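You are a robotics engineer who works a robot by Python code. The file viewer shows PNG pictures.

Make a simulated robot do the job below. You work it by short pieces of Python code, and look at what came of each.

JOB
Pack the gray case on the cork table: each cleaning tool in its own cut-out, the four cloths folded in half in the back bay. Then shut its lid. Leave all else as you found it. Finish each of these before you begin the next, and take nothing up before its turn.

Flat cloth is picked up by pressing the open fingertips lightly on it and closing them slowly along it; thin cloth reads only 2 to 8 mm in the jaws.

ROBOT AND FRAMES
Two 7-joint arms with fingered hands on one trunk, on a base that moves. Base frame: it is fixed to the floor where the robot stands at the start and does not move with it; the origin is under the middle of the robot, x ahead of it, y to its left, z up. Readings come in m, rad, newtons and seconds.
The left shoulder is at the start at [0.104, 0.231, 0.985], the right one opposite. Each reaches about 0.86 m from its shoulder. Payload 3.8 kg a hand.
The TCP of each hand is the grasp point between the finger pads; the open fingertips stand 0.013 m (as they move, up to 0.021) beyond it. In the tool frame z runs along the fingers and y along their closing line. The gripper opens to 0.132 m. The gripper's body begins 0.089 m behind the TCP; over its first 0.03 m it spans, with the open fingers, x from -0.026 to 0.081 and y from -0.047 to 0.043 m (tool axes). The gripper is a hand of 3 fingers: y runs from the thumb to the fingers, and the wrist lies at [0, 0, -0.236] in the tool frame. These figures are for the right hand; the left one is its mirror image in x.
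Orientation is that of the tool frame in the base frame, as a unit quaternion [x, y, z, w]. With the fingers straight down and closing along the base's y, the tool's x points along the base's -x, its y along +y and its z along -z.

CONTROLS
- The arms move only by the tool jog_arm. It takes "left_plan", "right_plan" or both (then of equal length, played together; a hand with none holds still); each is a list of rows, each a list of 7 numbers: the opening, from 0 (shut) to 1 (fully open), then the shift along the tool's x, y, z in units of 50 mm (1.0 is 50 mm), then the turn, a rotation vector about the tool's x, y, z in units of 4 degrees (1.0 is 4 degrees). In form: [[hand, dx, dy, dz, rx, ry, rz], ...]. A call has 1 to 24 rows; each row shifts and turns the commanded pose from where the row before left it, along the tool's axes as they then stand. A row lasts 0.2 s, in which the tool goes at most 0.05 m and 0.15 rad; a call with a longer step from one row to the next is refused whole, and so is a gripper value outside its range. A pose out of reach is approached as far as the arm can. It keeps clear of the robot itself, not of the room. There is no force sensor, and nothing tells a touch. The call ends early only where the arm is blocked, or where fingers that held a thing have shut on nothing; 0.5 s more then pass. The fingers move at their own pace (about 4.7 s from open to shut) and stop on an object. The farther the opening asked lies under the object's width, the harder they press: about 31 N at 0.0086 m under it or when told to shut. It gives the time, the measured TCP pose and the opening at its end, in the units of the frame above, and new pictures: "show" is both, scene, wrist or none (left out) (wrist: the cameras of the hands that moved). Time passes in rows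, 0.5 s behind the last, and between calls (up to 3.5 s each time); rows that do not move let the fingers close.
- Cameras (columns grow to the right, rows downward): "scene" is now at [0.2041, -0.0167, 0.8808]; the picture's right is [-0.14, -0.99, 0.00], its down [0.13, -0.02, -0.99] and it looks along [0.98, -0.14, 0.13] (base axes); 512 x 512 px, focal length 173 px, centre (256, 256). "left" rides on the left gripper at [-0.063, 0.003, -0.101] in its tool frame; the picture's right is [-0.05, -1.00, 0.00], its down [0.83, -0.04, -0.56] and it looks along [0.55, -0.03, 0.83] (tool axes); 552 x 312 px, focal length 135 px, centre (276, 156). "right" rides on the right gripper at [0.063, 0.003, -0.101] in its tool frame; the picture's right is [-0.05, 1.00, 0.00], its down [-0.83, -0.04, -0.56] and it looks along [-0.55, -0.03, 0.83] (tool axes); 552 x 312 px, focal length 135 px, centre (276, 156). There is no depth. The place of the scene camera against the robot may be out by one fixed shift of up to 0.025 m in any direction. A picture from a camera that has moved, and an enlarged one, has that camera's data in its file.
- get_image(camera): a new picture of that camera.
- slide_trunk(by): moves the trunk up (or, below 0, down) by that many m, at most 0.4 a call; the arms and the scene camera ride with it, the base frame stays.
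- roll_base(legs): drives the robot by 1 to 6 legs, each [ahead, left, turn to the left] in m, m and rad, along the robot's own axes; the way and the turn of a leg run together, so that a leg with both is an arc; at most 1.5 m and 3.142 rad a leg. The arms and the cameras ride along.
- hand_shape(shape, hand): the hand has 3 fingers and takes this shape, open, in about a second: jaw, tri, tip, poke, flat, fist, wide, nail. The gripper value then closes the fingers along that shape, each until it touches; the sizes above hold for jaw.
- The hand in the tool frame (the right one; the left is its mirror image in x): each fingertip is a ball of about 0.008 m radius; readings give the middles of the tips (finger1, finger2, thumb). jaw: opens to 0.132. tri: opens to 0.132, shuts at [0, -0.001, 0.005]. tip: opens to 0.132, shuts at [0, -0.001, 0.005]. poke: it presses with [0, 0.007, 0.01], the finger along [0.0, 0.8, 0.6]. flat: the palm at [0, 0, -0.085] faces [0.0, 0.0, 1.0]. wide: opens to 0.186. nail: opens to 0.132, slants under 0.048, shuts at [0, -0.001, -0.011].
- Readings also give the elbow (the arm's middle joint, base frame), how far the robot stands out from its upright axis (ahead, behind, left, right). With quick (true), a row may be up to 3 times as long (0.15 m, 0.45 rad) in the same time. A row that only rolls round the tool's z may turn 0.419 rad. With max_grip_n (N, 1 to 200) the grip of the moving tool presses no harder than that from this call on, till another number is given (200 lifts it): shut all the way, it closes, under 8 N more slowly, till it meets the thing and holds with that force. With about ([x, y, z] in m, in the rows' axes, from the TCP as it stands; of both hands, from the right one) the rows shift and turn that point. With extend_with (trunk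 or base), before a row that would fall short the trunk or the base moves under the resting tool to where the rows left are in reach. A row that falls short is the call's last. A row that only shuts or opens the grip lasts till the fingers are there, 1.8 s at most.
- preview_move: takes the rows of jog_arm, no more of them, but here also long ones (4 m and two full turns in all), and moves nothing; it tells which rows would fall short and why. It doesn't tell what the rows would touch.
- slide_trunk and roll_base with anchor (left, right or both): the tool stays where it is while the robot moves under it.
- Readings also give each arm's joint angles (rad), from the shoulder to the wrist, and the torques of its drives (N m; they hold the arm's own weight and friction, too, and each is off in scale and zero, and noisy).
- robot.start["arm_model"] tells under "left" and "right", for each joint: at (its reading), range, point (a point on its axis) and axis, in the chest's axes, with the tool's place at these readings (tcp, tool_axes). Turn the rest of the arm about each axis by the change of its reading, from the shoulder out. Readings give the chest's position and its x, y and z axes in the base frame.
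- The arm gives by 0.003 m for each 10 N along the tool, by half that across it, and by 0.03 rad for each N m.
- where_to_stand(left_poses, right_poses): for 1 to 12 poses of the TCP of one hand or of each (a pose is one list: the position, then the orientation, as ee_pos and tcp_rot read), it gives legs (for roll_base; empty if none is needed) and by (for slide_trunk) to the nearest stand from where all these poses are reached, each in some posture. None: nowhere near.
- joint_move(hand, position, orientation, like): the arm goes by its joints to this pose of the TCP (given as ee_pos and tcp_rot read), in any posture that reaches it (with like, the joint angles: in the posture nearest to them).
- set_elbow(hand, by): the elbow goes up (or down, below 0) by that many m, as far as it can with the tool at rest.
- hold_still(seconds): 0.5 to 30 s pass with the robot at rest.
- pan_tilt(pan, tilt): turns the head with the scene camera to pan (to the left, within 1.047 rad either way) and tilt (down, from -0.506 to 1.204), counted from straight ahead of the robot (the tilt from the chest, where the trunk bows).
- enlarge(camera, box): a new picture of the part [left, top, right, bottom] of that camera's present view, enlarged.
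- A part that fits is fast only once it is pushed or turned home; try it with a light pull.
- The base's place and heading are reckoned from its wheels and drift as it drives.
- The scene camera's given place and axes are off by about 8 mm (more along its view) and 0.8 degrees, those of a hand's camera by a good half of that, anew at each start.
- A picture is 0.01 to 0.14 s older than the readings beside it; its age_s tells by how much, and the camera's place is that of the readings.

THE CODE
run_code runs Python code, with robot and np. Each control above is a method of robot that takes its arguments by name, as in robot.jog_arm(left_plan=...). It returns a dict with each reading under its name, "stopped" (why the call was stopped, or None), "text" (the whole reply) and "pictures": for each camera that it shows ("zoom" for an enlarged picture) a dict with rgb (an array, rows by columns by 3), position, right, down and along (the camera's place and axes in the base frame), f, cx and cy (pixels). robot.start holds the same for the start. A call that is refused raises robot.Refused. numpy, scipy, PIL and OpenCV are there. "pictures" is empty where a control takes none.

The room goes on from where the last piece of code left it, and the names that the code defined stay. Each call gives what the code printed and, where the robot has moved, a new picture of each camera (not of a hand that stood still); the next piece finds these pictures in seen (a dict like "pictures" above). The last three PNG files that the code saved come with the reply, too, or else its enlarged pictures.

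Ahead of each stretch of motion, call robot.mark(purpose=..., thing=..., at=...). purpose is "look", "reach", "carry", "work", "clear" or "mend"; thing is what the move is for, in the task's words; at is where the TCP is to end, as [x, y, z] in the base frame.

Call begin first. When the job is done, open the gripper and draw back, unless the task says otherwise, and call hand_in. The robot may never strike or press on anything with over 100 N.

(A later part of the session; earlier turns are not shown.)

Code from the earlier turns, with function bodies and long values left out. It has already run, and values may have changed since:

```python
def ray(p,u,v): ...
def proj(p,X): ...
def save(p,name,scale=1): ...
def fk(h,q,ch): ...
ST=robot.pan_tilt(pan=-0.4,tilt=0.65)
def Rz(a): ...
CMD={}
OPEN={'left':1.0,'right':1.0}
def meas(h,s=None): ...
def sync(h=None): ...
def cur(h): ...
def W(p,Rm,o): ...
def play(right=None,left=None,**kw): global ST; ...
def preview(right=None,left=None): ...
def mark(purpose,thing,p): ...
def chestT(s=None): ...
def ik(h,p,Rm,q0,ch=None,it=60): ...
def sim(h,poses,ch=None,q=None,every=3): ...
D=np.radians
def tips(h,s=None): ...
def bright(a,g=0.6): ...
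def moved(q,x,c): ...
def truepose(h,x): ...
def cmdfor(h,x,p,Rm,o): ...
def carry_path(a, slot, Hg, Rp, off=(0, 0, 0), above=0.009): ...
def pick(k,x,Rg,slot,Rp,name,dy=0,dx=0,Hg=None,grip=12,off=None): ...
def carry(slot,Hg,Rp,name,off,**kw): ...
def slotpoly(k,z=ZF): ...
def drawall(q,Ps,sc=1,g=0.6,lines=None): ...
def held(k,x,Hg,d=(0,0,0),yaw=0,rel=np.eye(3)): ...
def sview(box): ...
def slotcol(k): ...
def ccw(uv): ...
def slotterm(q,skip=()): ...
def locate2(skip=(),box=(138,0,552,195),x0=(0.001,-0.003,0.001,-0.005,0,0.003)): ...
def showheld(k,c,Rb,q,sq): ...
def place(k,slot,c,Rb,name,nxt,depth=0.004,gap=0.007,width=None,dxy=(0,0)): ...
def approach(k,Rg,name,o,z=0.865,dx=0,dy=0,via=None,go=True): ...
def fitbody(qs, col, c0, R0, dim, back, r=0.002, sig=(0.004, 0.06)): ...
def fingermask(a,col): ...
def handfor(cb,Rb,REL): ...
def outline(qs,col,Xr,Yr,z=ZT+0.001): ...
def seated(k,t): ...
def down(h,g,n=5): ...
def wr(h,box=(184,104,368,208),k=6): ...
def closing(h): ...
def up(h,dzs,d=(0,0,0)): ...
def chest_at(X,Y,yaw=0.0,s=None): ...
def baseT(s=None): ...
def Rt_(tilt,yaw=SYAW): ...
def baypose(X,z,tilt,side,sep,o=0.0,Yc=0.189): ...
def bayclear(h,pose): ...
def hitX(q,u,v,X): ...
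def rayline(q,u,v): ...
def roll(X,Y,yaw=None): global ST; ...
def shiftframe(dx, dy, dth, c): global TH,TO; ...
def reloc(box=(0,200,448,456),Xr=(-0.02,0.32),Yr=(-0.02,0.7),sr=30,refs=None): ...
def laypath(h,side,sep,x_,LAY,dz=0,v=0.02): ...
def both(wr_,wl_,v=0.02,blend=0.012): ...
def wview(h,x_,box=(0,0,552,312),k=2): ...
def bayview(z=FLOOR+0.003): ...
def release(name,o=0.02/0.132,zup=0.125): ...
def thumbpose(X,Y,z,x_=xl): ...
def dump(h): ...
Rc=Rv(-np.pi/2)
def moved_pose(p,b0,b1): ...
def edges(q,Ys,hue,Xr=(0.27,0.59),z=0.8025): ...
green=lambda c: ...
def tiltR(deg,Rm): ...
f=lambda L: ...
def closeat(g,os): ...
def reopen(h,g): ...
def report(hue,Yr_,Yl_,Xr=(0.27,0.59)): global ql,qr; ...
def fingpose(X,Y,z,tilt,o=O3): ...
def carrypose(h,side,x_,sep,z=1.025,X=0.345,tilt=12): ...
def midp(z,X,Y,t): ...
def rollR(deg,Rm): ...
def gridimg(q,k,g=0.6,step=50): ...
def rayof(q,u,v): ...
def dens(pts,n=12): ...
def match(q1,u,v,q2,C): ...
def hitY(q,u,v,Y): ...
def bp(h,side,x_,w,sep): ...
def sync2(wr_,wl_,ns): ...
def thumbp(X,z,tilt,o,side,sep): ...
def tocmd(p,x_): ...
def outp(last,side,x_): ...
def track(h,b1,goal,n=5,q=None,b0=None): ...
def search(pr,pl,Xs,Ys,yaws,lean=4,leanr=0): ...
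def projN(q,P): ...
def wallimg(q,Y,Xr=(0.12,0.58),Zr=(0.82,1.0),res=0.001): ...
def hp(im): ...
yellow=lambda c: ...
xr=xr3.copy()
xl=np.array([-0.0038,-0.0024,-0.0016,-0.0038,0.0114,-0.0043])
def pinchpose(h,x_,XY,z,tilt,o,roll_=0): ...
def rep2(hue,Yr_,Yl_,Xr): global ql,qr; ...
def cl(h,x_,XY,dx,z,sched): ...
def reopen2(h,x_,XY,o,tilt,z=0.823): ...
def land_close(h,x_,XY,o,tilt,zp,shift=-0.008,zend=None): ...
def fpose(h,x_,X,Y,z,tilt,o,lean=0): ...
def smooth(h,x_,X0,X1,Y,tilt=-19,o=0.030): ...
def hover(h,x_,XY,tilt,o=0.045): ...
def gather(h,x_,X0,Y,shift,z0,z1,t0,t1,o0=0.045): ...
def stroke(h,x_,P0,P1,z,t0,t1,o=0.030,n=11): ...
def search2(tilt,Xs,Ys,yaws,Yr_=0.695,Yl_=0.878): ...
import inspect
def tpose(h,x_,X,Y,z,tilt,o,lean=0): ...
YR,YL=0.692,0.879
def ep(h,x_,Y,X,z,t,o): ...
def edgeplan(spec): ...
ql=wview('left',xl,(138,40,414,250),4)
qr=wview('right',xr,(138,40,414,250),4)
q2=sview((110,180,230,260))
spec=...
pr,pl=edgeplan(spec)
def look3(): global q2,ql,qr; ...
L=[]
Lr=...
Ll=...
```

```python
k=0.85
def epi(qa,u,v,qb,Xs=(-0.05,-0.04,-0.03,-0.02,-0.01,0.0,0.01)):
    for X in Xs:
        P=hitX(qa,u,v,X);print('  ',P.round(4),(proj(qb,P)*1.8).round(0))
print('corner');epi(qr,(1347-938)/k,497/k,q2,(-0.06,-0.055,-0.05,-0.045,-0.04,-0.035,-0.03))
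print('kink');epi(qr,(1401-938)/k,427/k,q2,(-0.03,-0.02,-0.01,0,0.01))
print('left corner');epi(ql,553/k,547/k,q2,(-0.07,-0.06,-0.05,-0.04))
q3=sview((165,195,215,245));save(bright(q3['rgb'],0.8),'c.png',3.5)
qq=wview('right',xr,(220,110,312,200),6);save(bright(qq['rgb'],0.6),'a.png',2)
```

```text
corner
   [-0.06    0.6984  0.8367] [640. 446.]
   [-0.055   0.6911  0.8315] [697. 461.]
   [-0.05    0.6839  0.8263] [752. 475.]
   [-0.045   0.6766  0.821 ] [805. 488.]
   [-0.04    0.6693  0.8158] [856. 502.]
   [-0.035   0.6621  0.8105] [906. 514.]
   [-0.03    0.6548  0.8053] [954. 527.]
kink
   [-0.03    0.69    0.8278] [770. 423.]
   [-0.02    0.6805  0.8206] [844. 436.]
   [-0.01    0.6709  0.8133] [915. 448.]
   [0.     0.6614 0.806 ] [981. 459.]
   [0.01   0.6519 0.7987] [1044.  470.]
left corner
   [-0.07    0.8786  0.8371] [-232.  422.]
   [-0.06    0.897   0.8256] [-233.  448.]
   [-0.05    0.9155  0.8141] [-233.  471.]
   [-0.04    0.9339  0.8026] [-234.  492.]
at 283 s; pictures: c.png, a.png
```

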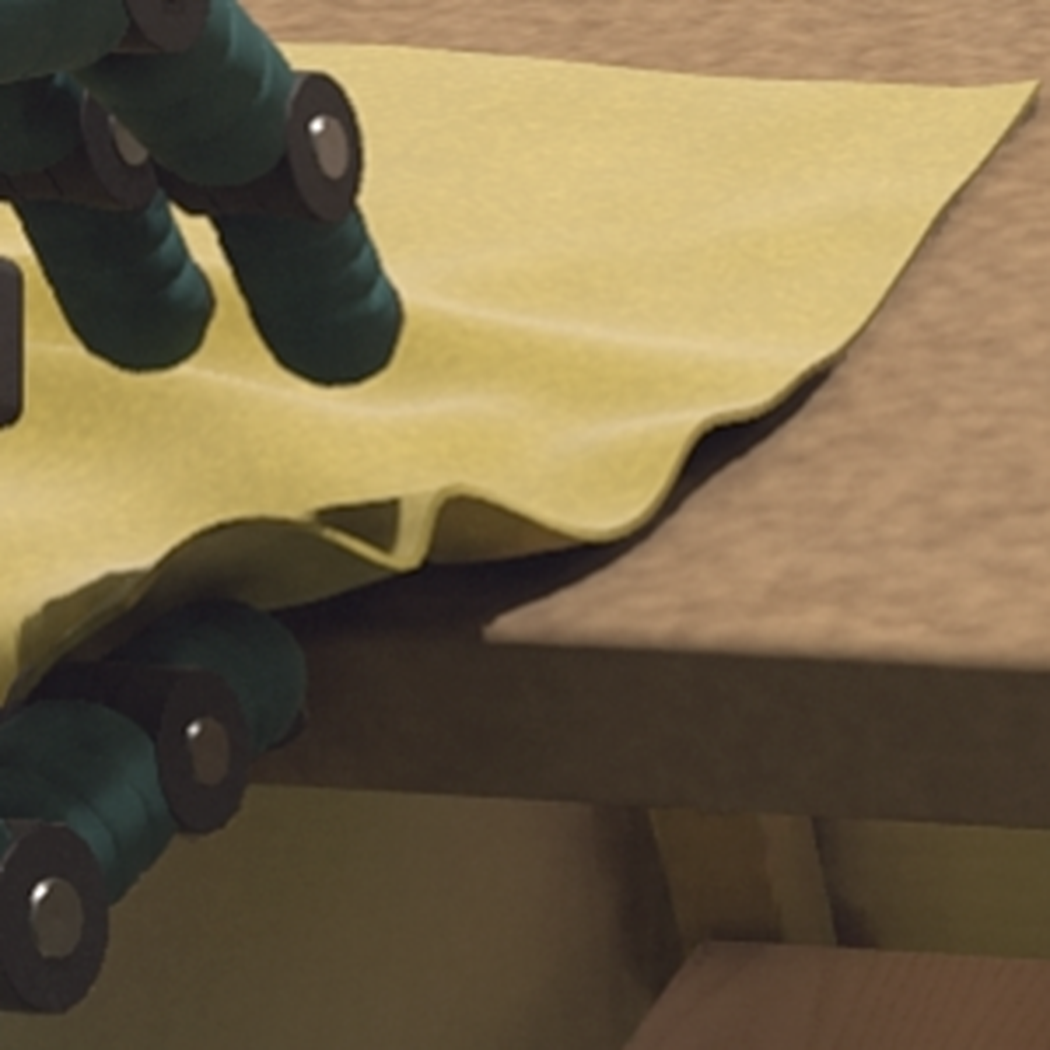

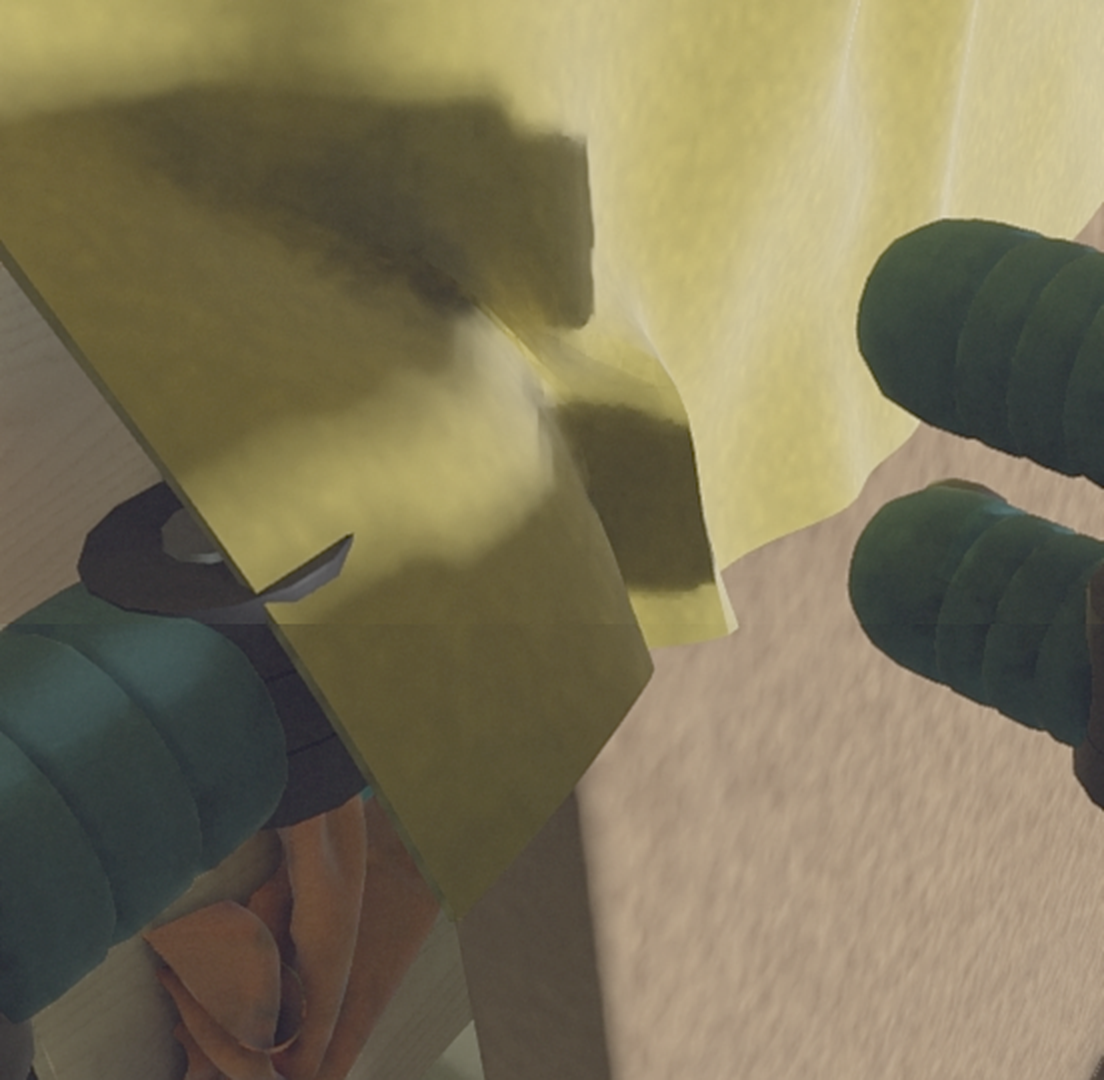

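```python
cr,cl=cur('right'),cur('left')
Lr=[W(cr[0]+np.array([0,0.006*s,0]),cr[1],o/0.132) for s,o in ((0.5,0.02),(1,0.015),(1,0.0),(1,0),(1,0))]
Ll=[W(cl[0]+np.array([0.002*s,0.003*s,0]),cl[1],o/0.132) for s,o in ((0.5,0.02),(1,0.015),(1,0.0),(1,0),(1,0))]
mark('work','yellow cloth',[-0.015,0.785,0.82])
play(right=Lr,left=Ll);look3()
```

```text
t 286.1
right T [-0.0168  0.7038  0.8176] err mm [ 0.6  0.6 -2.7] ang 0.004 open 0.0 q [1.562, 0.04, -1.7, 0.826, 0.583, -1.388, 2.002] elb [-0.223  0.435  1.078]
left T [-0.0166  0.8834  0.8234] err mm [-2.4 -1.  -0.6] ang 0.035 open 0.0074 q [1.342, 0.77, -1.555, 1.058, -0.002, -0.059, 1.611] elb [-0.482  0.868  1.086]
[[-0.0067  0.7105  0.8215]
 [-0.0073  0.6863  0.8202]
 [-0.0114  0.6984  0.8158]] [[-0.0159  0.8693  0.8253]
 [-0.0148  0.8936  0.8262]
 [-0.022   0.8808  0.8197]]
at 286 s; pictures: scene, right, left, a.png, c.png
```

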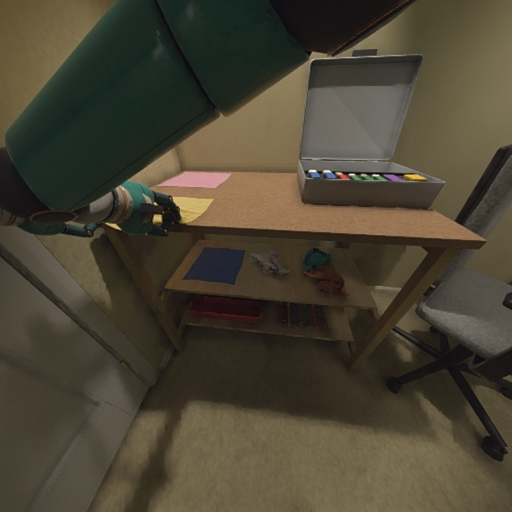

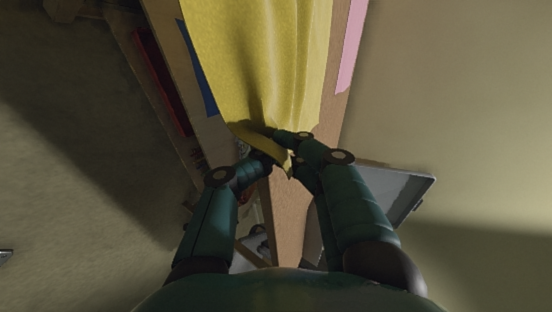

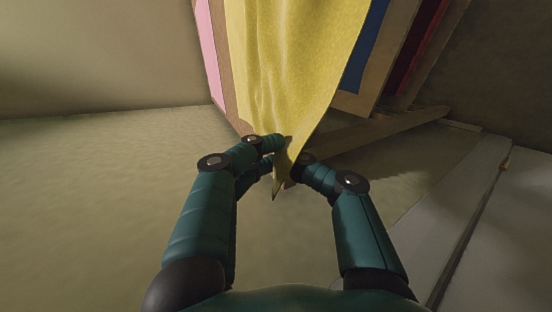

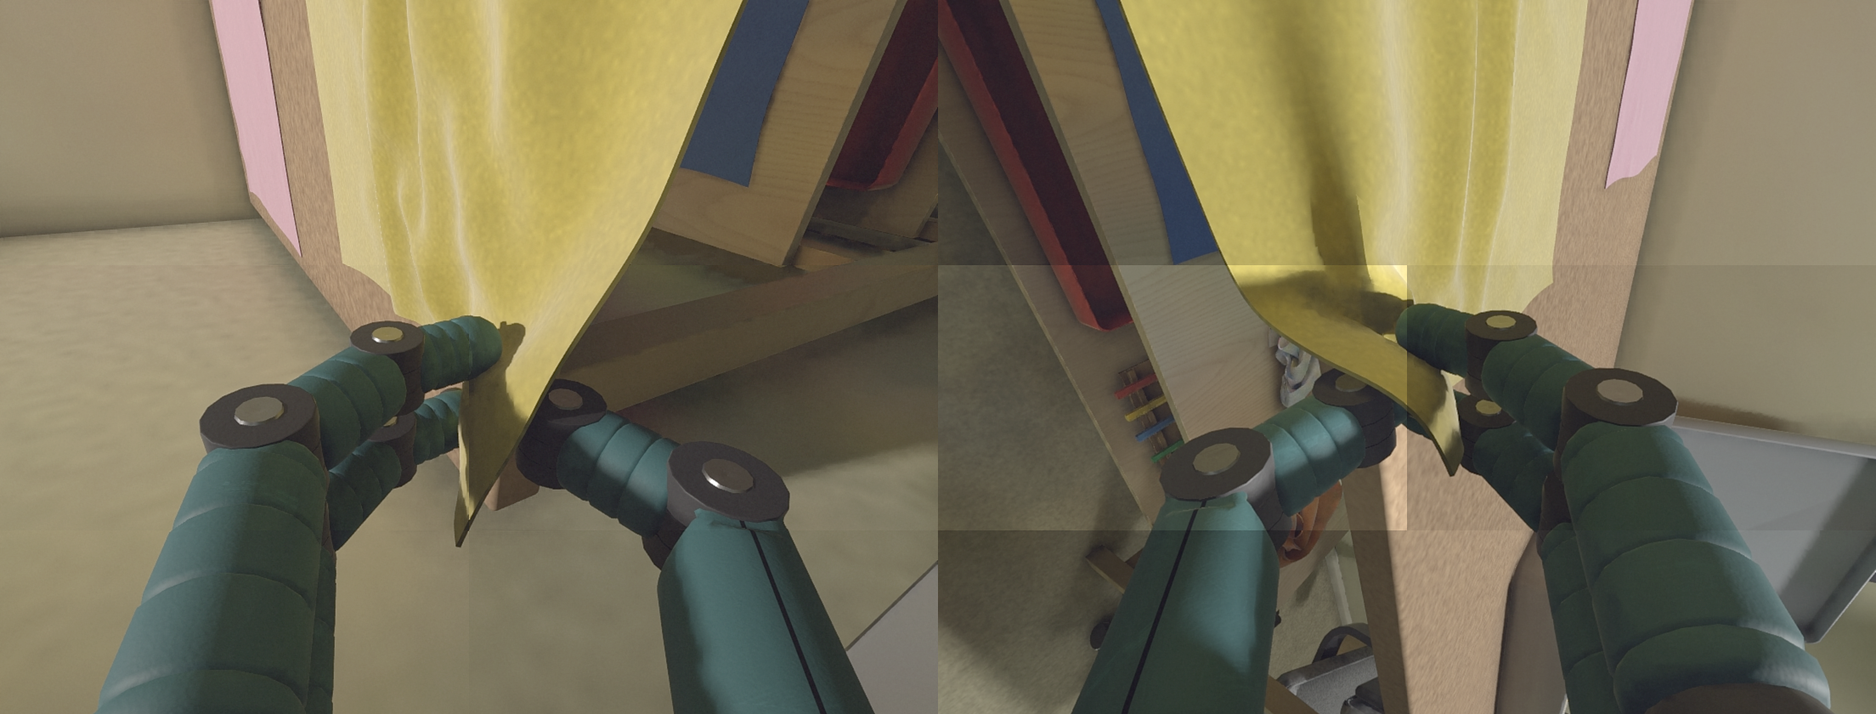

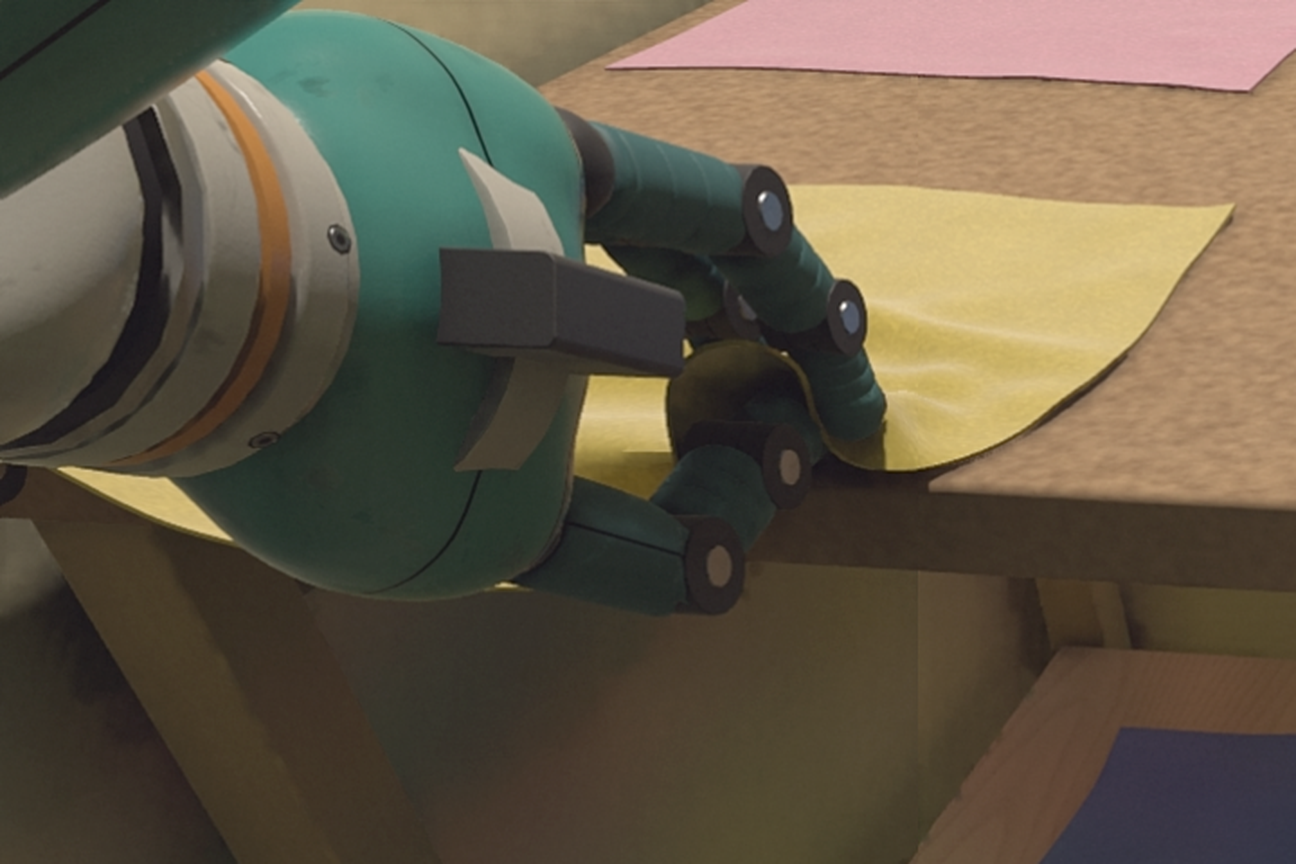

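```python
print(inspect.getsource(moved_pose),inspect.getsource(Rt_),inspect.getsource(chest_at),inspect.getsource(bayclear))
def two(Xc,Yc,z,tilt,yaw,sep,o=0.0):
    Rm=Rz(D(yaw))@tiltR(tilt,Rc);d=Rz(D(yaw))@np.array([0,sep/2,0]);c=np.array([Xc,Yc,z])
    return tocmd(W(c-d+np.array([0,0,0.003]),Rm,o),xr),tocmd(W(c+d,Rm,o),xl)
SB=(-0.21,0.30,0.0)
SEP=0.184
fin=[moved_pose(baypose(0.39,1.12,25,s,SEP),SB,baseT()) for s in (-1,1)];print(fin[0][0],fin[1][0])
wps=[two(-0.008,0.79,0.86,54,0,0.183),two(0.01,0.785,0.95,42,1,SEP),two(0.02,0.77,1.04,32,4,SEP),two(0.018,0.72,1.10,27,12,SEP),two(0.012,0.65,1.12,25,21,SEP),(fin[0],fin[1])]
pr,pl=both([w[0] for w in wps],[w[1] for w in wps],v=0.03,blend=0.04);print(len(pr))
print([round(float(np.linalg.norm(a[0]+xr[:3]-b[0]-xl[:3])),3) for a,b in zip(pr,pl)])
sim('right',pr);sim('left',pl);preview(right=pr,left=pl);
```

```text
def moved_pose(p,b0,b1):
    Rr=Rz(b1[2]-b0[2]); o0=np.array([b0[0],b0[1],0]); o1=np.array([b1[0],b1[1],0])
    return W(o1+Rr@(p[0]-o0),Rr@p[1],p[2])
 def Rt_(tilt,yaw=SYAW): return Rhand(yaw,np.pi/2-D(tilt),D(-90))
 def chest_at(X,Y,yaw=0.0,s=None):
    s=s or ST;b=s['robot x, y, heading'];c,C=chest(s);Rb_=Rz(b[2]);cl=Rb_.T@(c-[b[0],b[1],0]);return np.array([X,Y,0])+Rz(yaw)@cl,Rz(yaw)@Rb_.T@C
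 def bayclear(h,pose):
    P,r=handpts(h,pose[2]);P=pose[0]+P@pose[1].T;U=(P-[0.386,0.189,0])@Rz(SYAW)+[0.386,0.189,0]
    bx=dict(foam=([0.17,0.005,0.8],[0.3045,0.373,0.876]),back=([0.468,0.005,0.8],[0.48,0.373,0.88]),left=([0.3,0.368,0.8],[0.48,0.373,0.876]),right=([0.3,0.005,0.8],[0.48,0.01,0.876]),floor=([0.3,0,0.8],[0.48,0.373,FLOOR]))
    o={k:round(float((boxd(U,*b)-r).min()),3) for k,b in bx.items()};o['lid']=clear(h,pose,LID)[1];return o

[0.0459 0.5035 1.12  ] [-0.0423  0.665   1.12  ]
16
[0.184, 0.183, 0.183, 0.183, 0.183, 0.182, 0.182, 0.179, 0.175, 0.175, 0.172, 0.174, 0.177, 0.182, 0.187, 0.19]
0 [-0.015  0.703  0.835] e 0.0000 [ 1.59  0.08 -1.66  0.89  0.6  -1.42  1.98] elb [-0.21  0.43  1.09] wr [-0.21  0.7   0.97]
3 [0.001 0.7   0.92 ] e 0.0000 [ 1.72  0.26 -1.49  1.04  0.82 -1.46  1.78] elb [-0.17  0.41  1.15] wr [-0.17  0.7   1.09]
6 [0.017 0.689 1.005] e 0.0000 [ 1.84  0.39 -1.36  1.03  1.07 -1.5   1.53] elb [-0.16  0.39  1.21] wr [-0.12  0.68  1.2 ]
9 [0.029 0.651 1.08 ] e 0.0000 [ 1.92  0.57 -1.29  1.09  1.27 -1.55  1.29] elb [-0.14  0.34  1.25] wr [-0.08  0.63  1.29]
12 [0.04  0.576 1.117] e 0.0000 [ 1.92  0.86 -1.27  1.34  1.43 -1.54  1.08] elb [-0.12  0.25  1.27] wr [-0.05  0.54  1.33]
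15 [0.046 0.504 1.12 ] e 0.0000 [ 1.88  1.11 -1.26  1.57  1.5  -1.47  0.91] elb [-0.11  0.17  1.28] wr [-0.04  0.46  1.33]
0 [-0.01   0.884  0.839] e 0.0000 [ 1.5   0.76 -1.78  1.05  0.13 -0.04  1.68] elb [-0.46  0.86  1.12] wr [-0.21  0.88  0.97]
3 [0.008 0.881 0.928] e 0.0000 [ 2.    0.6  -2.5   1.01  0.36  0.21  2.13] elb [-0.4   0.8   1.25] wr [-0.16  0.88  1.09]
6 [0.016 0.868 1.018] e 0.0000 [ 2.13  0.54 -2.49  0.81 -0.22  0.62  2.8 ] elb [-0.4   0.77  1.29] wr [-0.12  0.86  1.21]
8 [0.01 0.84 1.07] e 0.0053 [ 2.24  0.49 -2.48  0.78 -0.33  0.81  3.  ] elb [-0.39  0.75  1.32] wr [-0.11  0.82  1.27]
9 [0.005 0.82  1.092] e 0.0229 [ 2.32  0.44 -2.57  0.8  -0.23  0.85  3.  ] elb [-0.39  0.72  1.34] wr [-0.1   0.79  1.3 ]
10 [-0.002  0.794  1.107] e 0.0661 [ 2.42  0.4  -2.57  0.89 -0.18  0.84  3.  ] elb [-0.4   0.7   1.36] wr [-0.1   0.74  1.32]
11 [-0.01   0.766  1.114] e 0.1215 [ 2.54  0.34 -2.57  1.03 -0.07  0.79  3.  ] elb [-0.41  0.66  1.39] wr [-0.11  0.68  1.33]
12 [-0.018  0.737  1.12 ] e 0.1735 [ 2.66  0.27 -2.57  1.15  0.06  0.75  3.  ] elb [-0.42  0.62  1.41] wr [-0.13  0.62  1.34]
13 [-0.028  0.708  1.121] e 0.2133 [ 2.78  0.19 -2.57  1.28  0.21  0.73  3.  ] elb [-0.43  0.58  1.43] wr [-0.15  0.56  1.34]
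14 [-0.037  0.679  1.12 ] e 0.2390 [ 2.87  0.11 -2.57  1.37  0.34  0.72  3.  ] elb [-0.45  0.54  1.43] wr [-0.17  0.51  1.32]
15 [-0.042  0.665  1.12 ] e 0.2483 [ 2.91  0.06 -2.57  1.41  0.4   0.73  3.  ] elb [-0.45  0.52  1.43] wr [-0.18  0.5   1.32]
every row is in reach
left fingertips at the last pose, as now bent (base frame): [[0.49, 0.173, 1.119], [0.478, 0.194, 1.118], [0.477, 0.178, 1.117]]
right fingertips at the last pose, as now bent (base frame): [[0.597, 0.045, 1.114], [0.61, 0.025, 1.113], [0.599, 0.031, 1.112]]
at 286 s; pictures: scene
```

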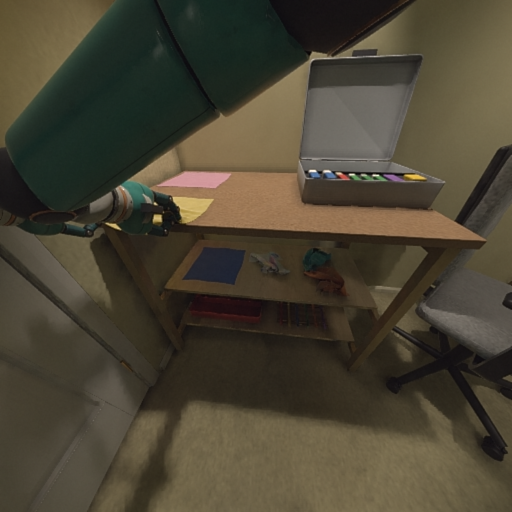

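```python
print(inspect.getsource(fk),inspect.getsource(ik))
q0=np.array(ST['left_joint angles'])
for q5,q6 in ((0,-0.06),(0,-0.3),(0.8,-0.3),(1.5,-0.3),(1.5,-0.5)):
    qq=q0.copy();qq[4]=q5;qq[5]=q6;qq[6]=1.61-q5
    r=fk('left',qq);z=r[1][:,2];print(q5,q6,z.round(3),'tilt',np.degrees(np.arccos(-z[2])).round(1),'az',np.degrees(np.arctan2(z[1],z[0])).round(1))
```

```text
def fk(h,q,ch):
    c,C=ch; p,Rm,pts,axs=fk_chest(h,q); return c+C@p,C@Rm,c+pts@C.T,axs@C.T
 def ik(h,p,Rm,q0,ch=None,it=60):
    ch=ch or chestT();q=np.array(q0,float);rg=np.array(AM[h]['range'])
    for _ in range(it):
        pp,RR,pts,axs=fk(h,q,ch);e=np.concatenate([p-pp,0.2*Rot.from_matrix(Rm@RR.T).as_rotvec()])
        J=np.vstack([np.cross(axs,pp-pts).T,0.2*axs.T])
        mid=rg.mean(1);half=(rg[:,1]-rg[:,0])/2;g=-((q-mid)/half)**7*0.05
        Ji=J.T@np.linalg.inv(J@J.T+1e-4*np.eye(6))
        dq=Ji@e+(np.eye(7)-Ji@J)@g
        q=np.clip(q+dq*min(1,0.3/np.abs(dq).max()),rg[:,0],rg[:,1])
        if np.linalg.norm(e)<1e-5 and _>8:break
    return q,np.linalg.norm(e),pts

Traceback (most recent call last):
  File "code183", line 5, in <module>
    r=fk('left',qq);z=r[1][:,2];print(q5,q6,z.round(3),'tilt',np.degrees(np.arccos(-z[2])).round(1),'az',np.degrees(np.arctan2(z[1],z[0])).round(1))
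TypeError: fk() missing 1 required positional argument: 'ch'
at 286 s; pictures: none, as the robot has not moved
```

```python
ch=chestT()
for q5,q6 in ((0,-0.06),(0,-0.3),(0.8,-0.3),(1.5,-0.3),(1.5,-0.5)):
    qq=q0.copy();qq[4]=q5;qq[5]=q6;qq[6]=1.61-q5
    r=fk('left',qq,ch);z=r[1][:,2];print(q5,q6,z.round(3),'tilt',np.degrees(np.arccos(-z[2])).round(1),'az',np.degrees(np.arctan2(z[1],z[0])).round(1))
def chain(wps,ns):
    return sync2([w[0] for w in wps],[w[1] for w in wps],ns)
for first in ([two(-0.014,0.788,0.828,52,3,0.183),two(-0.014,0.785,0.845,44,6,0.183),two(-0.012,0.78,0.875,36,7,0.183)],[two(-0.014,0.788,0.828,52,-3,0.183),two(-0.014,0.785,0.845,44,-5,0.183),two(-0.012,0.78,0.875,36,-4,0.183)]):
    wps=first+[two(0.0,0.765,0.96,28,9,SEP),two(0.005,0.73,1.05,25,14,SEP),two(0.005,0.67,1.11,25,21,SEP),two(0.002,0.584,1.12,25,28.7,SEP)]
    pr,pl=chain(wps,[1,2,2,3,3,3,3]);sim('left',pl,every=2);print()
```

```text
0 -0.06 [ 0.871  0.008 -0.491] tilt 60.6 az 0.5
0 -0.3 [ 0.848  0.245 -0.469] tilt 62.0 az 16.1
0.8 -0.3 [ 0.739  0.163 -0.654] tilt 49.1 az 12.4
1.5 -0.3 [ 0.686 -0.019 -0.727] tilt 43.4 az -1.6
1.5 -0.5 [ 0.529  0.004 -0.848] tilt 32.0 az 0.5
0 [-0.015  0.882  0.83 ] e 0.0000 [ 1.61  0.73 -1.97  1.08  0.27 -0.08  1.73] elb [-0.44  0.85  1.15] wr [-0.2   0.87  0.97]
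2 [-0.02   0.878  0.847] e 0.0001 [ 1.87  0.6  -2.41  1.1   0.59  0.    1.86] elb [-0.41  0.81  1.21] wr [-0.18  0.86  1.01]
3 [-0.02   0.876  0.862] e 0.0247 [ 1.97  0.51 -2.57  1.08  0.53  0.12  2.11] elb [-0.39  0.79  1.23] wr [-0.17  0.85  1.04]
4 [-0.019  0.873  0.877] e 0.0457 [ 2.02  0.49 -2.57  1.04  0.15  0.22  2.55] elb [-0.38  0.77  1.25] wr [-0.15  0.84  1.07]
5 [-0.016  0.868  0.905] e 0.0222 [ 2.06  0.5  -2.57  1.02 -0.14  0.33  2.83] elb [-0.39  0.77  1.26] wr [-0.14  0.84  1.1 ]
6 [-0.014  0.863  0.933] e 0.0042 [ 2.1   0.5  -2.57  0.98 -0.25  0.45  2.95] elb [-0.39  0.77  1.27] wr [-0.13  0.84  1.14]
8 [-0.012  0.846  0.992] e 0.0213 [ 2.21  0.47 -2.57  0.94 -0.26  0.64  3.  ] elb [-0.39  0.75  1.31] wr [-0.12  0.82  1.2 ]
9 [-0.013  0.834  1.022] e 0.0420 [ 2.28  0.46 -2.57  0.95 -0.23  0.69  3.  ] elb [-0.39  0.73  1.33] wr [-0.11  0.79  1.24]
10 [-0.013  0.822  1.052] e 0.0586 [ 2.34  0.44 -2.57  0.94 -0.2   0.76  3.  ] elb [-0.39  0.72  1.34] wr [-0.11  0.77  1.27]
11 [-0.017  0.801  1.072] e 0.0983 [ 2.44  0.4  -2.57  1.03 -0.14  0.74  3.  ] elb [-0.4   0.69  1.37] wr [-0.11  0.73  1.29]
12 [-0.021  0.779  1.092] e 0.1360 [ 2.54  0.36 -2.57  1.11 -0.06  0.73  3.  ] elb [-0.41  0.66  1.39] wr [-0.12  0.68  1.32]
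13 [-0.024  0.758  1.112] e 0.1687 [ 2.64  0.31 -2.57  1.17  0.03  0.73  3.  ] elb [-0.42  0.64  1.41] wr [-0.13  0.64  1.34]
14 [-0.029  0.728  1.115] e 0.2070 [ 2.75  0.23 -2.57  1.28  0.16  0.7   3.  ] elb [-0.43  0.6   1.43] wr [-0.15  0.58  1.33]
15 [-0.034  0.697  1.118] e 0.2332 [ 2.83  0.15 -2.57  1.35  0.29  0.7   3.  ] elb [-0.44  0.56  1.43] wr [-0.16  0.53  1.33]
16 [-0.038  0.667  1.122] e 0.2515 [ 2.91  0.06 -2.57  1.4   0.4   0.72  3.  ] elb [-0.45  0.52  1.43] wr [-0.18  0.49  1.32]

0 [-0.005  0.882  0.83 ] e 0.0000 [ 1.59  0.69 -1.98  0.94  0.19  0.09  1.75] elb [-0.44  0.85  1.14] wr [-0.19  0.89  0.97]
2 [-0.002  0.879  0.847] e 0.0000 [ 1.76  0.59 -2.29  0.86  0.17  0.26  2.04] elb [-0.41  0.82  1.18] wr [-0.17  0.89  1.01]
4 [-0.002  0.874  0.877] e 0.0000 [ 1.88  0.53 -2.42  0.81 -0.05  0.43  2.42] elb [-0.39  0.8   1.21] wr [-0.14  0.88  1.07]
6 [-0.008  0.863  0.933] e 0.0001 [ 2.06  0.51 -2.53  0.91 -0.23  0.5   2.84] elb [-0.39  0.77  1.26] wr [-0.13  0.85  1.14]
8 [-0.012  0.846  0.992] e 0.0213 [ 2.21  0.47 -2.57  0.94 -0.26  0.64  3.  ] elb [-0.39  0.75  1.31] wr [-0.12  0.82  1.2 ]
9 [-0.013  0.834  1.022] e 0.0420 [ 2.28  0.46 -2.57  0.95 -0.23  0.69  3.  ] elb [-0.39  0.73  1.33] wr [-0.11  0.79  1.24]
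10 [-0.013  0.822  1.052] e 0.0586 [ 2.34  0.44 -2.57  0.94 -0.2   0.76  3.  ] elb [-0.39  0.72  1.34] wr [-0.11  0.77  1.27]
11 [-0.017  0.801  1.072] e 0.0983 [ 2.44  0.4  -2.57  1.03 -0.14  0.74  3.  ] elb [-0.4   0.69  1.37] wr [-0.11  0.73  1.29]
12 [-0.021  0.779  1.092] e 0.1360 [ 2.54  0.36 -2.57  1.11 -0.06  0.73  3.  ] elb [-0.41  0.66  1.39] wr [-0.12  0.68  1.32]
13 [-0.024  0.758  1.112] e 0.1687 [ 2.64  0.31 -2.57  1.17  0.03  0.73  3.  ] elb [-0.42  0.64  1.41] wr [-0.13  0.64  1.34]
14 [-0.029  0.728  1.115] e 0.2070 [ 2.75  0.23 -2.57  1.28  0.16  0.7   3.  ] elb [-0.43  0.6   1.43] wr [-0.15  0.58  1.33]
15 [-0.034  0.697  1.118] e 0.2332 [ 2.83  0.15 -2.57  1.35  0.29  0.7   3.  ] elb [-0.44  0.56  1.43] wr [-0.16  0.53  1.33]
16 [-0.038  0.667  1.122] e 0.2515 [ 2.91  0.06 -2.57  1.4   0.4   0.72  3.  ] elb [-0.45  0.52  1.43] wr [-0.18  0.49  1.32]
at 286 s; pictures: none, as the robot has not moved
```

```python
wps=[two(-0.010,0.789,0.826,59,6,0.183),two(-0.008,0.785,0.835,57,13,0.183),two(-0.008,0.78,0.85,50,17,0.183),two(-0.008,0.775,0.875,42,19,0.183),two(0.0,0.755,0.96,32,21,SEP),two(0.005,0.72,1.05,27,24,SEP),two(0.005,0.66,1.11,25,27,SEP),two(0.002,0.584,1.12,25,28.7,SEP)]
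pr,pl=chain(wps,[1,1,2,2,3,3,3,3]);sim('left',pl,every=1);sim('right',pr,every=3);preview(right=pr,left=pl);
```

```text
0 [-0.016  0.882  0.828] e 0.0000 [ 1.39  0.77 -1.62  1.13  0.07 -0.22  1.65] elb [-0.48  0.87  1.1 ] wr [-0.22  0.86  0.95]
1 [-0.025  0.877  0.837] e 0.0000 [ 1.46  0.79 -1.69  1.26  0.19 -0.42  1.67] elb [-0.47  0.87  1.12] wr [-0.22  0.83  0.96]
2 [-0.028  0.873  0.844] e 0.0000 [ 1.54  0.79 -1.77  1.3   0.37 -0.46  1.61] elb [-0.46  0.87  1.14] wr [-0.21  0.82  0.98]
3 [-0.031  0.87   0.852] e 0.0000 [ 1.62  0.78 -1.83  1.32  0.55 -0.5   1.54] elb [-0.45  0.86  1.16] wr [-0.21  0.82  1.  ]
4 [-0.032  0.867  0.864] e 0.0000 [ 1.7   0.78 -1.89  1.32  0.78 -0.5   1.42] elb [-0.45  0.86  1.18] wr [-0.2   0.81  1.03]
5 [-0.034  0.864  0.877] e 0.0000 [ 1.77  0.77 -1.93  1.3   1.02 -0.52  1.27] elb [-0.44  0.85  1.2 ] wr [-0.19  0.81  1.05]
6 [-0.032  0.857  0.905] e 0.0000 [ 1.84  0.77 -1.92  1.3   1.24 -0.58  1.1 ] elb [-0.44  0.84  1.22] wr [-0.17  0.81  1.09]
7 [-0.031  0.85   0.933] e 0.0000 [ 1.88  0.77 -1.88  1.27  1.41 -0.68  0.95] elb [-0.44  0.84  1.24] wr [-0.16  0.8   1.12]
8 [-0.029  0.843  0.962] e 0.0000 [ 1.91  0.76 -1.82  1.22  1.53 -0.8   0.84] elb [-0.43  0.83  1.25] wr [-0.15  0.8   1.16]
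9 [-0.029  0.831  0.992] e 0.0000 [ 1.95  0.75 -1.77  1.21  1.58 -0.9   0.82] elb [-0.43  0.83  1.26] wr [-0.14  0.79  1.19]
10 [-0.029  0.819  1.022] e 0.0000 [ 1.99  0.74 -1.73  1.18  1.62 -0.99  0.8 ] elb [-0.43  0.82  1.27] wr [-0.14  0.77  1.23]
11 [-0.029  0.806  1.052] e 0.0000 [ 2.03  0.71 -1.69  1.14  1.66 -1.09  0.78] elb [-0.42  0.81  1.28] wr [-0.13  0.76  1.26]
12 [-0.03   0.786  1.072] e 0.0000 [ 2.06  0.69 -1.66  1.15  1.67 -1.15  0.83] elb [-0.42  0.8   1.29] wr [-0.13  0.74  1.28]
13 [-0.032  0.765  1.092] e 0.0000 [ 2.1   0.67 -1.64  1.14  1.68 -1.21  0.86] elb [-0.42  0.79  1.3 ] wr [-0.13  0.72  1.3 ]
14 [-0.033  0.744  1.112] e 0.0000 [ 2.14  0.64 -1.62  1.12  1.7  -1.27  0.9 ] elb [-0.41  0.78  1.31] wr [-0.12  0.7   1.32]
15 [-0.035  0.719  1.115] e 0.0000 [ 2.16  0.61 -1.6   1.15  1.69 -1.29  0.97] elb [-0.41  0.77  1.32] wr [-0.13  0.67  1.33]
16 [-0.037  0.693  1.118] e 0.0000 [ 2.17  0.58 -1.59  1.17  1.68 -1.31  1.03] elb [-0.4   0.76  1.32] wr [-0.13  0.64  1.33]
17 [-0.038  0.667  1.122] e 0.0000 [ 2.19  0.54 -1.58  1.18  1.68 -1.33  1.09] elb [-0.4   0.75  1.33] wr [-0.13  0.62  1.33]
0 [-0.005  0.703  0.825] e 0.0000 [ 1.57  0.14 -1.71  0.97  0.53 -1.35  2.  ] elb [-0.2   0.42  1.09] wr [-0.2   0.68  0.95]
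3 [0.015 0.698 0.849] e 0.0000 [ 1.6   0.36 -1.63  1.19  0.62 -1.19  1.78] elb [-0.15  0.37  1.12] wr [-0.16  0.65  1.  ]
6 [0.021 0.687 0.903] e 0.0000 [ 1.68  0.48 -1.5   1.22  0.93 -1.19  1.48] elb [-0.13  0.35  1.16] wr [-0.11  0.64  1.09]
9 [0.032 0.663 0.989] e 0.0000 [ 1.79  0.6  -1.39  1.22  1.21 -1.3   1.21] elb [-0.12  0.32  1.21] wr [-0.08  0.62  1.2 ]
12 [0.04  0.622 1.069] e 0.0000 [ 1.89  0.74 -1.32  1.26  1.39 -1.41  1.03] elb [-0.12  0.29  1.25] wr [-0.05  0.58  1.28]
15 [0.042 0.558 1.113] e 0.0000 [ 1.92  0.95 -1.3   1.41  1.5  -1.46  0.94] elb [-0.11  0.23  1.28] wr [-0.04  0.51  1.33]
17 [0.042 0.508 1.119] e 0.0000 [ 1.91  1.1  -1.3   1.56  1.54 -1.45  0.92] elb [-0.11  0.18  1.28] wr [-0.04  0.46  1.34]
every row is in reach
left fingertips at the last pose, as now bent (base frame): [[0.494, 0.176, 1.12], [0.482, 0.197, 1.12], [0.481, 0.181, 1.119]]
right fingertips at the last pose, as now bent (base frame): [[0.593, 0.049, 1.113], [0.605, 0.029, 1.112], [0.594, 0.036, 1.111]]
at 286 s; pictures: scene
```

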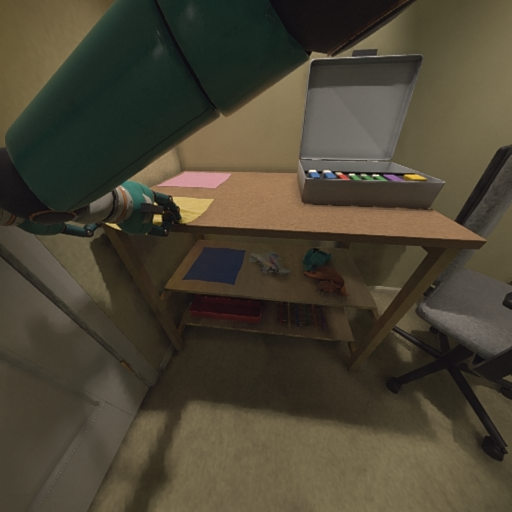

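```python
wps=[two(-0.011,0.789,0.829,59,6,0.183),two(-0.010,0.785,0.840,57,13,0.183),two(-0.008,0.78,0.857,50,17,0.183),two(-0.006,0.775,0.885,42,19,0.183),two(0.003,0.755,0.96,32,21,SEP),two(0.008,0.72,1.05,27,24,SEP),two(0.006,0.66,1.11,25,27,SEP),two(0.002,0.584,1.12,25,28.7,SEP)]
pr,pl=chain(wps,[1,1,2,2,3,4,3,4])
mark('carry','yellow cloth',[0.003,0.755,0.96])
play(right=pr[:9],left=pl[:9]);rest=(pr[9:],pl[9:])
q2=sview((60,100,260,260));save(bright(q2['rgb'],0.8),'c.png',1)
```

```text
t 289.1
right T [0.0327 0.6747 0.9566] err mm [ 0.9  0.5 -2.8] ang 0.005 open 0.0 q [1.792, 0.55, -1.496, 1.182, 1.196, -1.208, 1.29] elb [-0.13   0.338  1.202]
left T [-0.0327  0.8426  0.9609] err mm [-6.5 -0.7 -0.7] ang 0.041 open 0.0067 q [1.923, 0.782, -1.859, 1.285, 1.48, -0.737, 0.922] elb [-0.438  0.839  1.253]
at 289 s; pictures: scene, right, left, c.png
```

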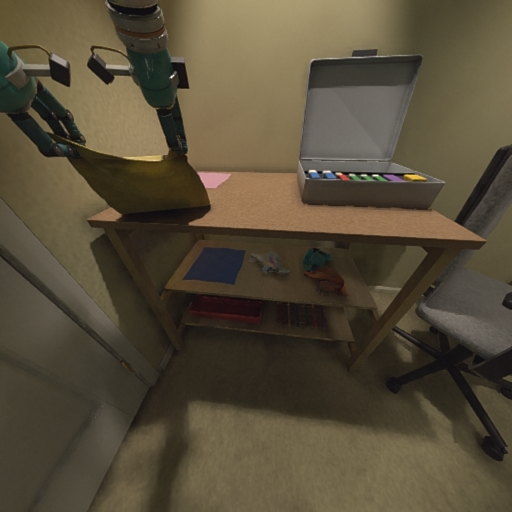

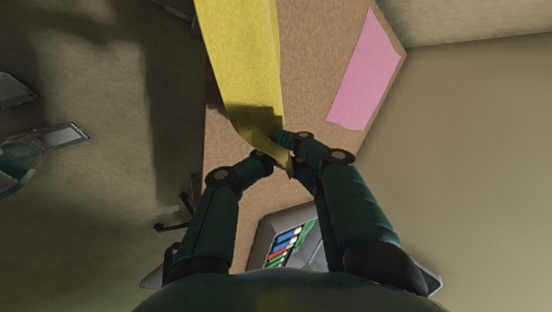

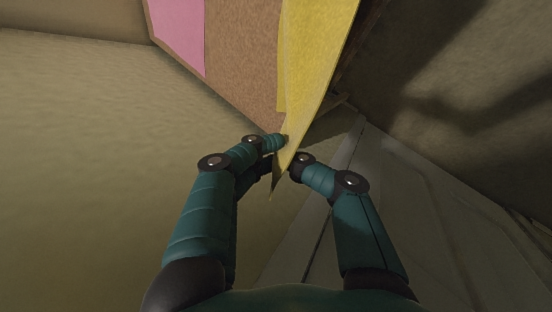

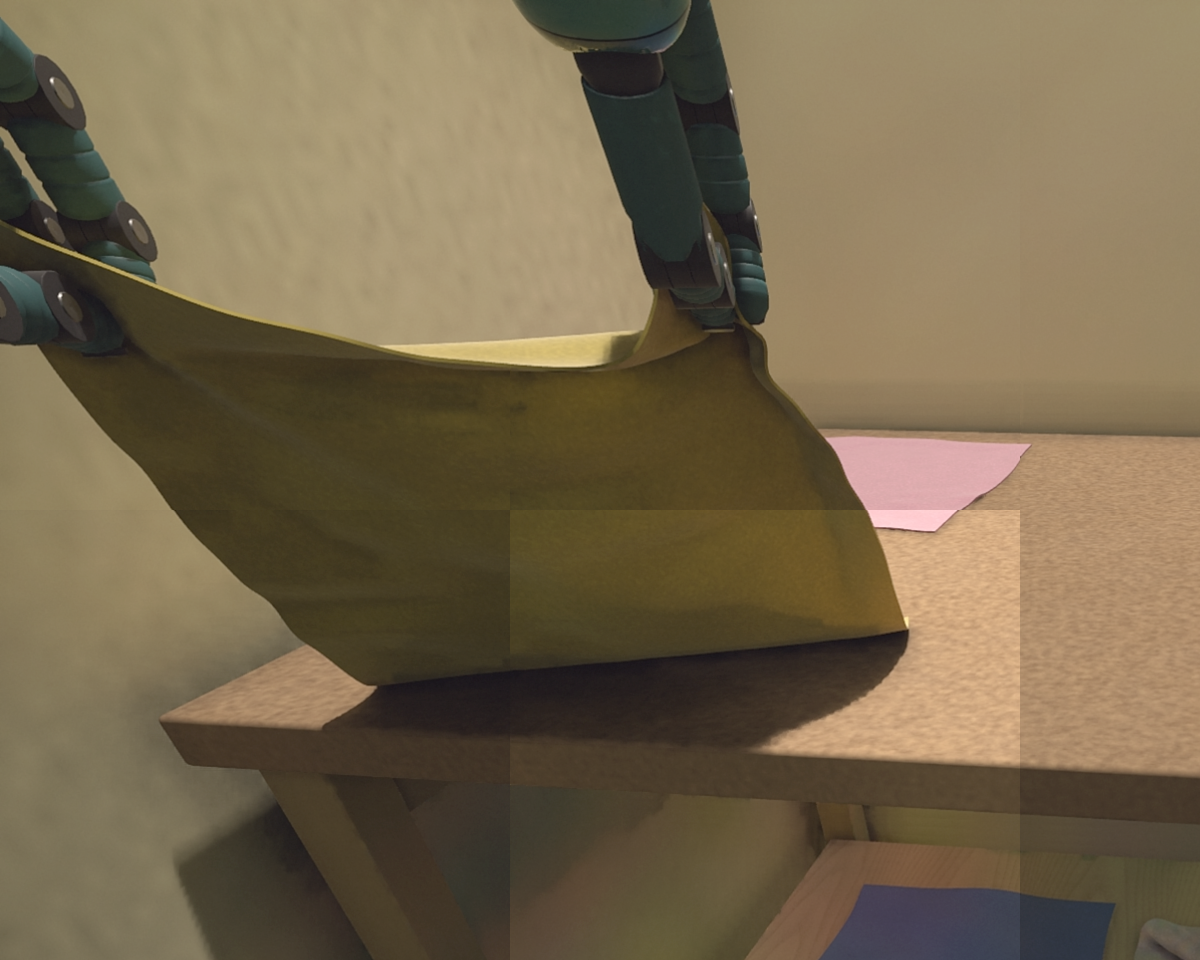

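```python
sync('left');print(CMD['left'][0],OPEN)
OPEN['left']=0.0;OPEN['right']=0.0
SEP=0.193
wps=[two(0.008,0.72,1.05,27,24,0.188),two(0.006,0.66,1.11,25,27,0.191),two(0.002,0.584,1.12,25,28.7,SEP)]
pr,pl=chain(wps,[4,3,4])
mark('carry','yellow cloth',[0.39,0.189,1.12])
play(right=pr,left=pl)
q2=sview((60,20,300,260));save(bright(q2['rgb'],0.8),'c.png',0.7)
```

```text
[-0.0327  0.8426  0.9609] {'left': 0.0, 'right': 0.0}
t 293.0
right T [0.0459 0.5047 1.1169] err mm [ 1.7  0.1 -2.5] ang 0.005 open 0.0 q [1.908, 1.11, -1.318, 1.548, 1.543, -1.438, 0.904] elb [-0.116  0.173  1.284]
left T [-0.0404  0.6706  1.1212] err mm [ 0.2 -0.5 -0.4] ang 0.007 open 0.0042 q [2.276, 0.541, -1.745, 1.187, 1.81, -1.236, 1.077] elb [-0.405  0.736  1.348]
at 295 s; pictures: scene, right, left, c.png
```

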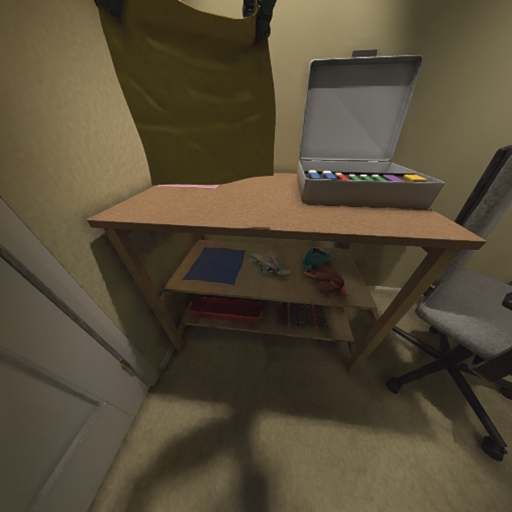

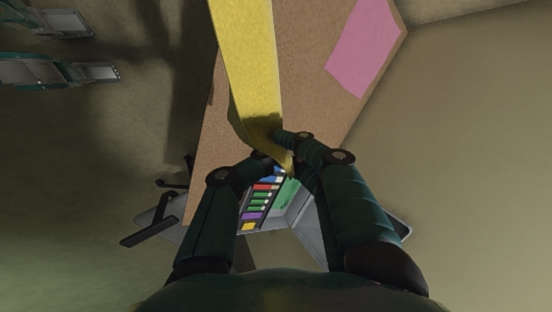

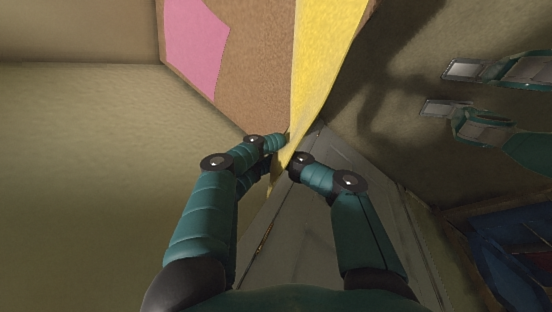

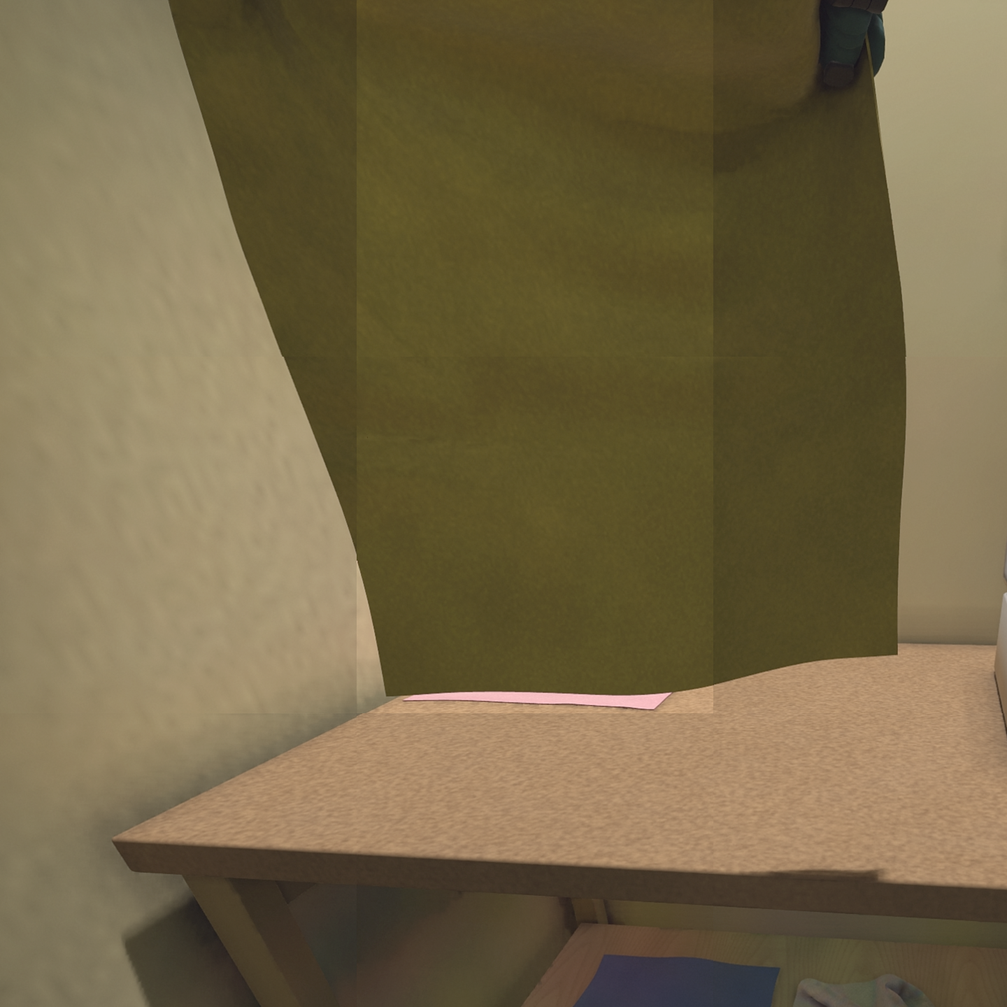

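```python
ql=wview('left',xl,(138,0,414,250),4); qr=wview('right',xr,(138,0,414,250),4)
save(bright(np.hstack([ql['rgb'],qr['rgb']]),0.7),'a.png',0.85)
pR,pL=meas('right')[0]+xr[:3],meas('left')[0]+xl[:3]
n=np.cross(pL-pR,[0,0,1.]);n/=np.linalg.norm(n)
def onplane(q,u,v,p0,n):
    o,d=ray(q,u,v);return o+d*((p0-o)@n)/(d@n)
print(pR,pL,n)
for uv in ((386,695),(650,694),(897,655)): print(onplane(q2,uv[0]/0.7,uv[1]/0.7,pR+0.015*n,n).round(3))
print(ST['left_fingertips'],ST['right_fingertips'])
```

```text
[0.05   0.4995 1.1205] [-0.0442  0.6682  1.1196] [ 0.8731  0.4875 -0.    ]
[-0.044  0.698  0.907]
[0.016 0.592 0.894]
[0.086 0.465 0.9  ]
[[-0.0127, 0.0042, 0.004], [0.0123, 0.0074, 0.0046], [0.0006, -0.0018, 0.0001]] [[0.0119, 0.0032, 0.0052], [-0.0127, 0.0011, 0.0045], [-0.0003, -0.0009, 0.0026]]
at 295 s; pictures: a.png
```

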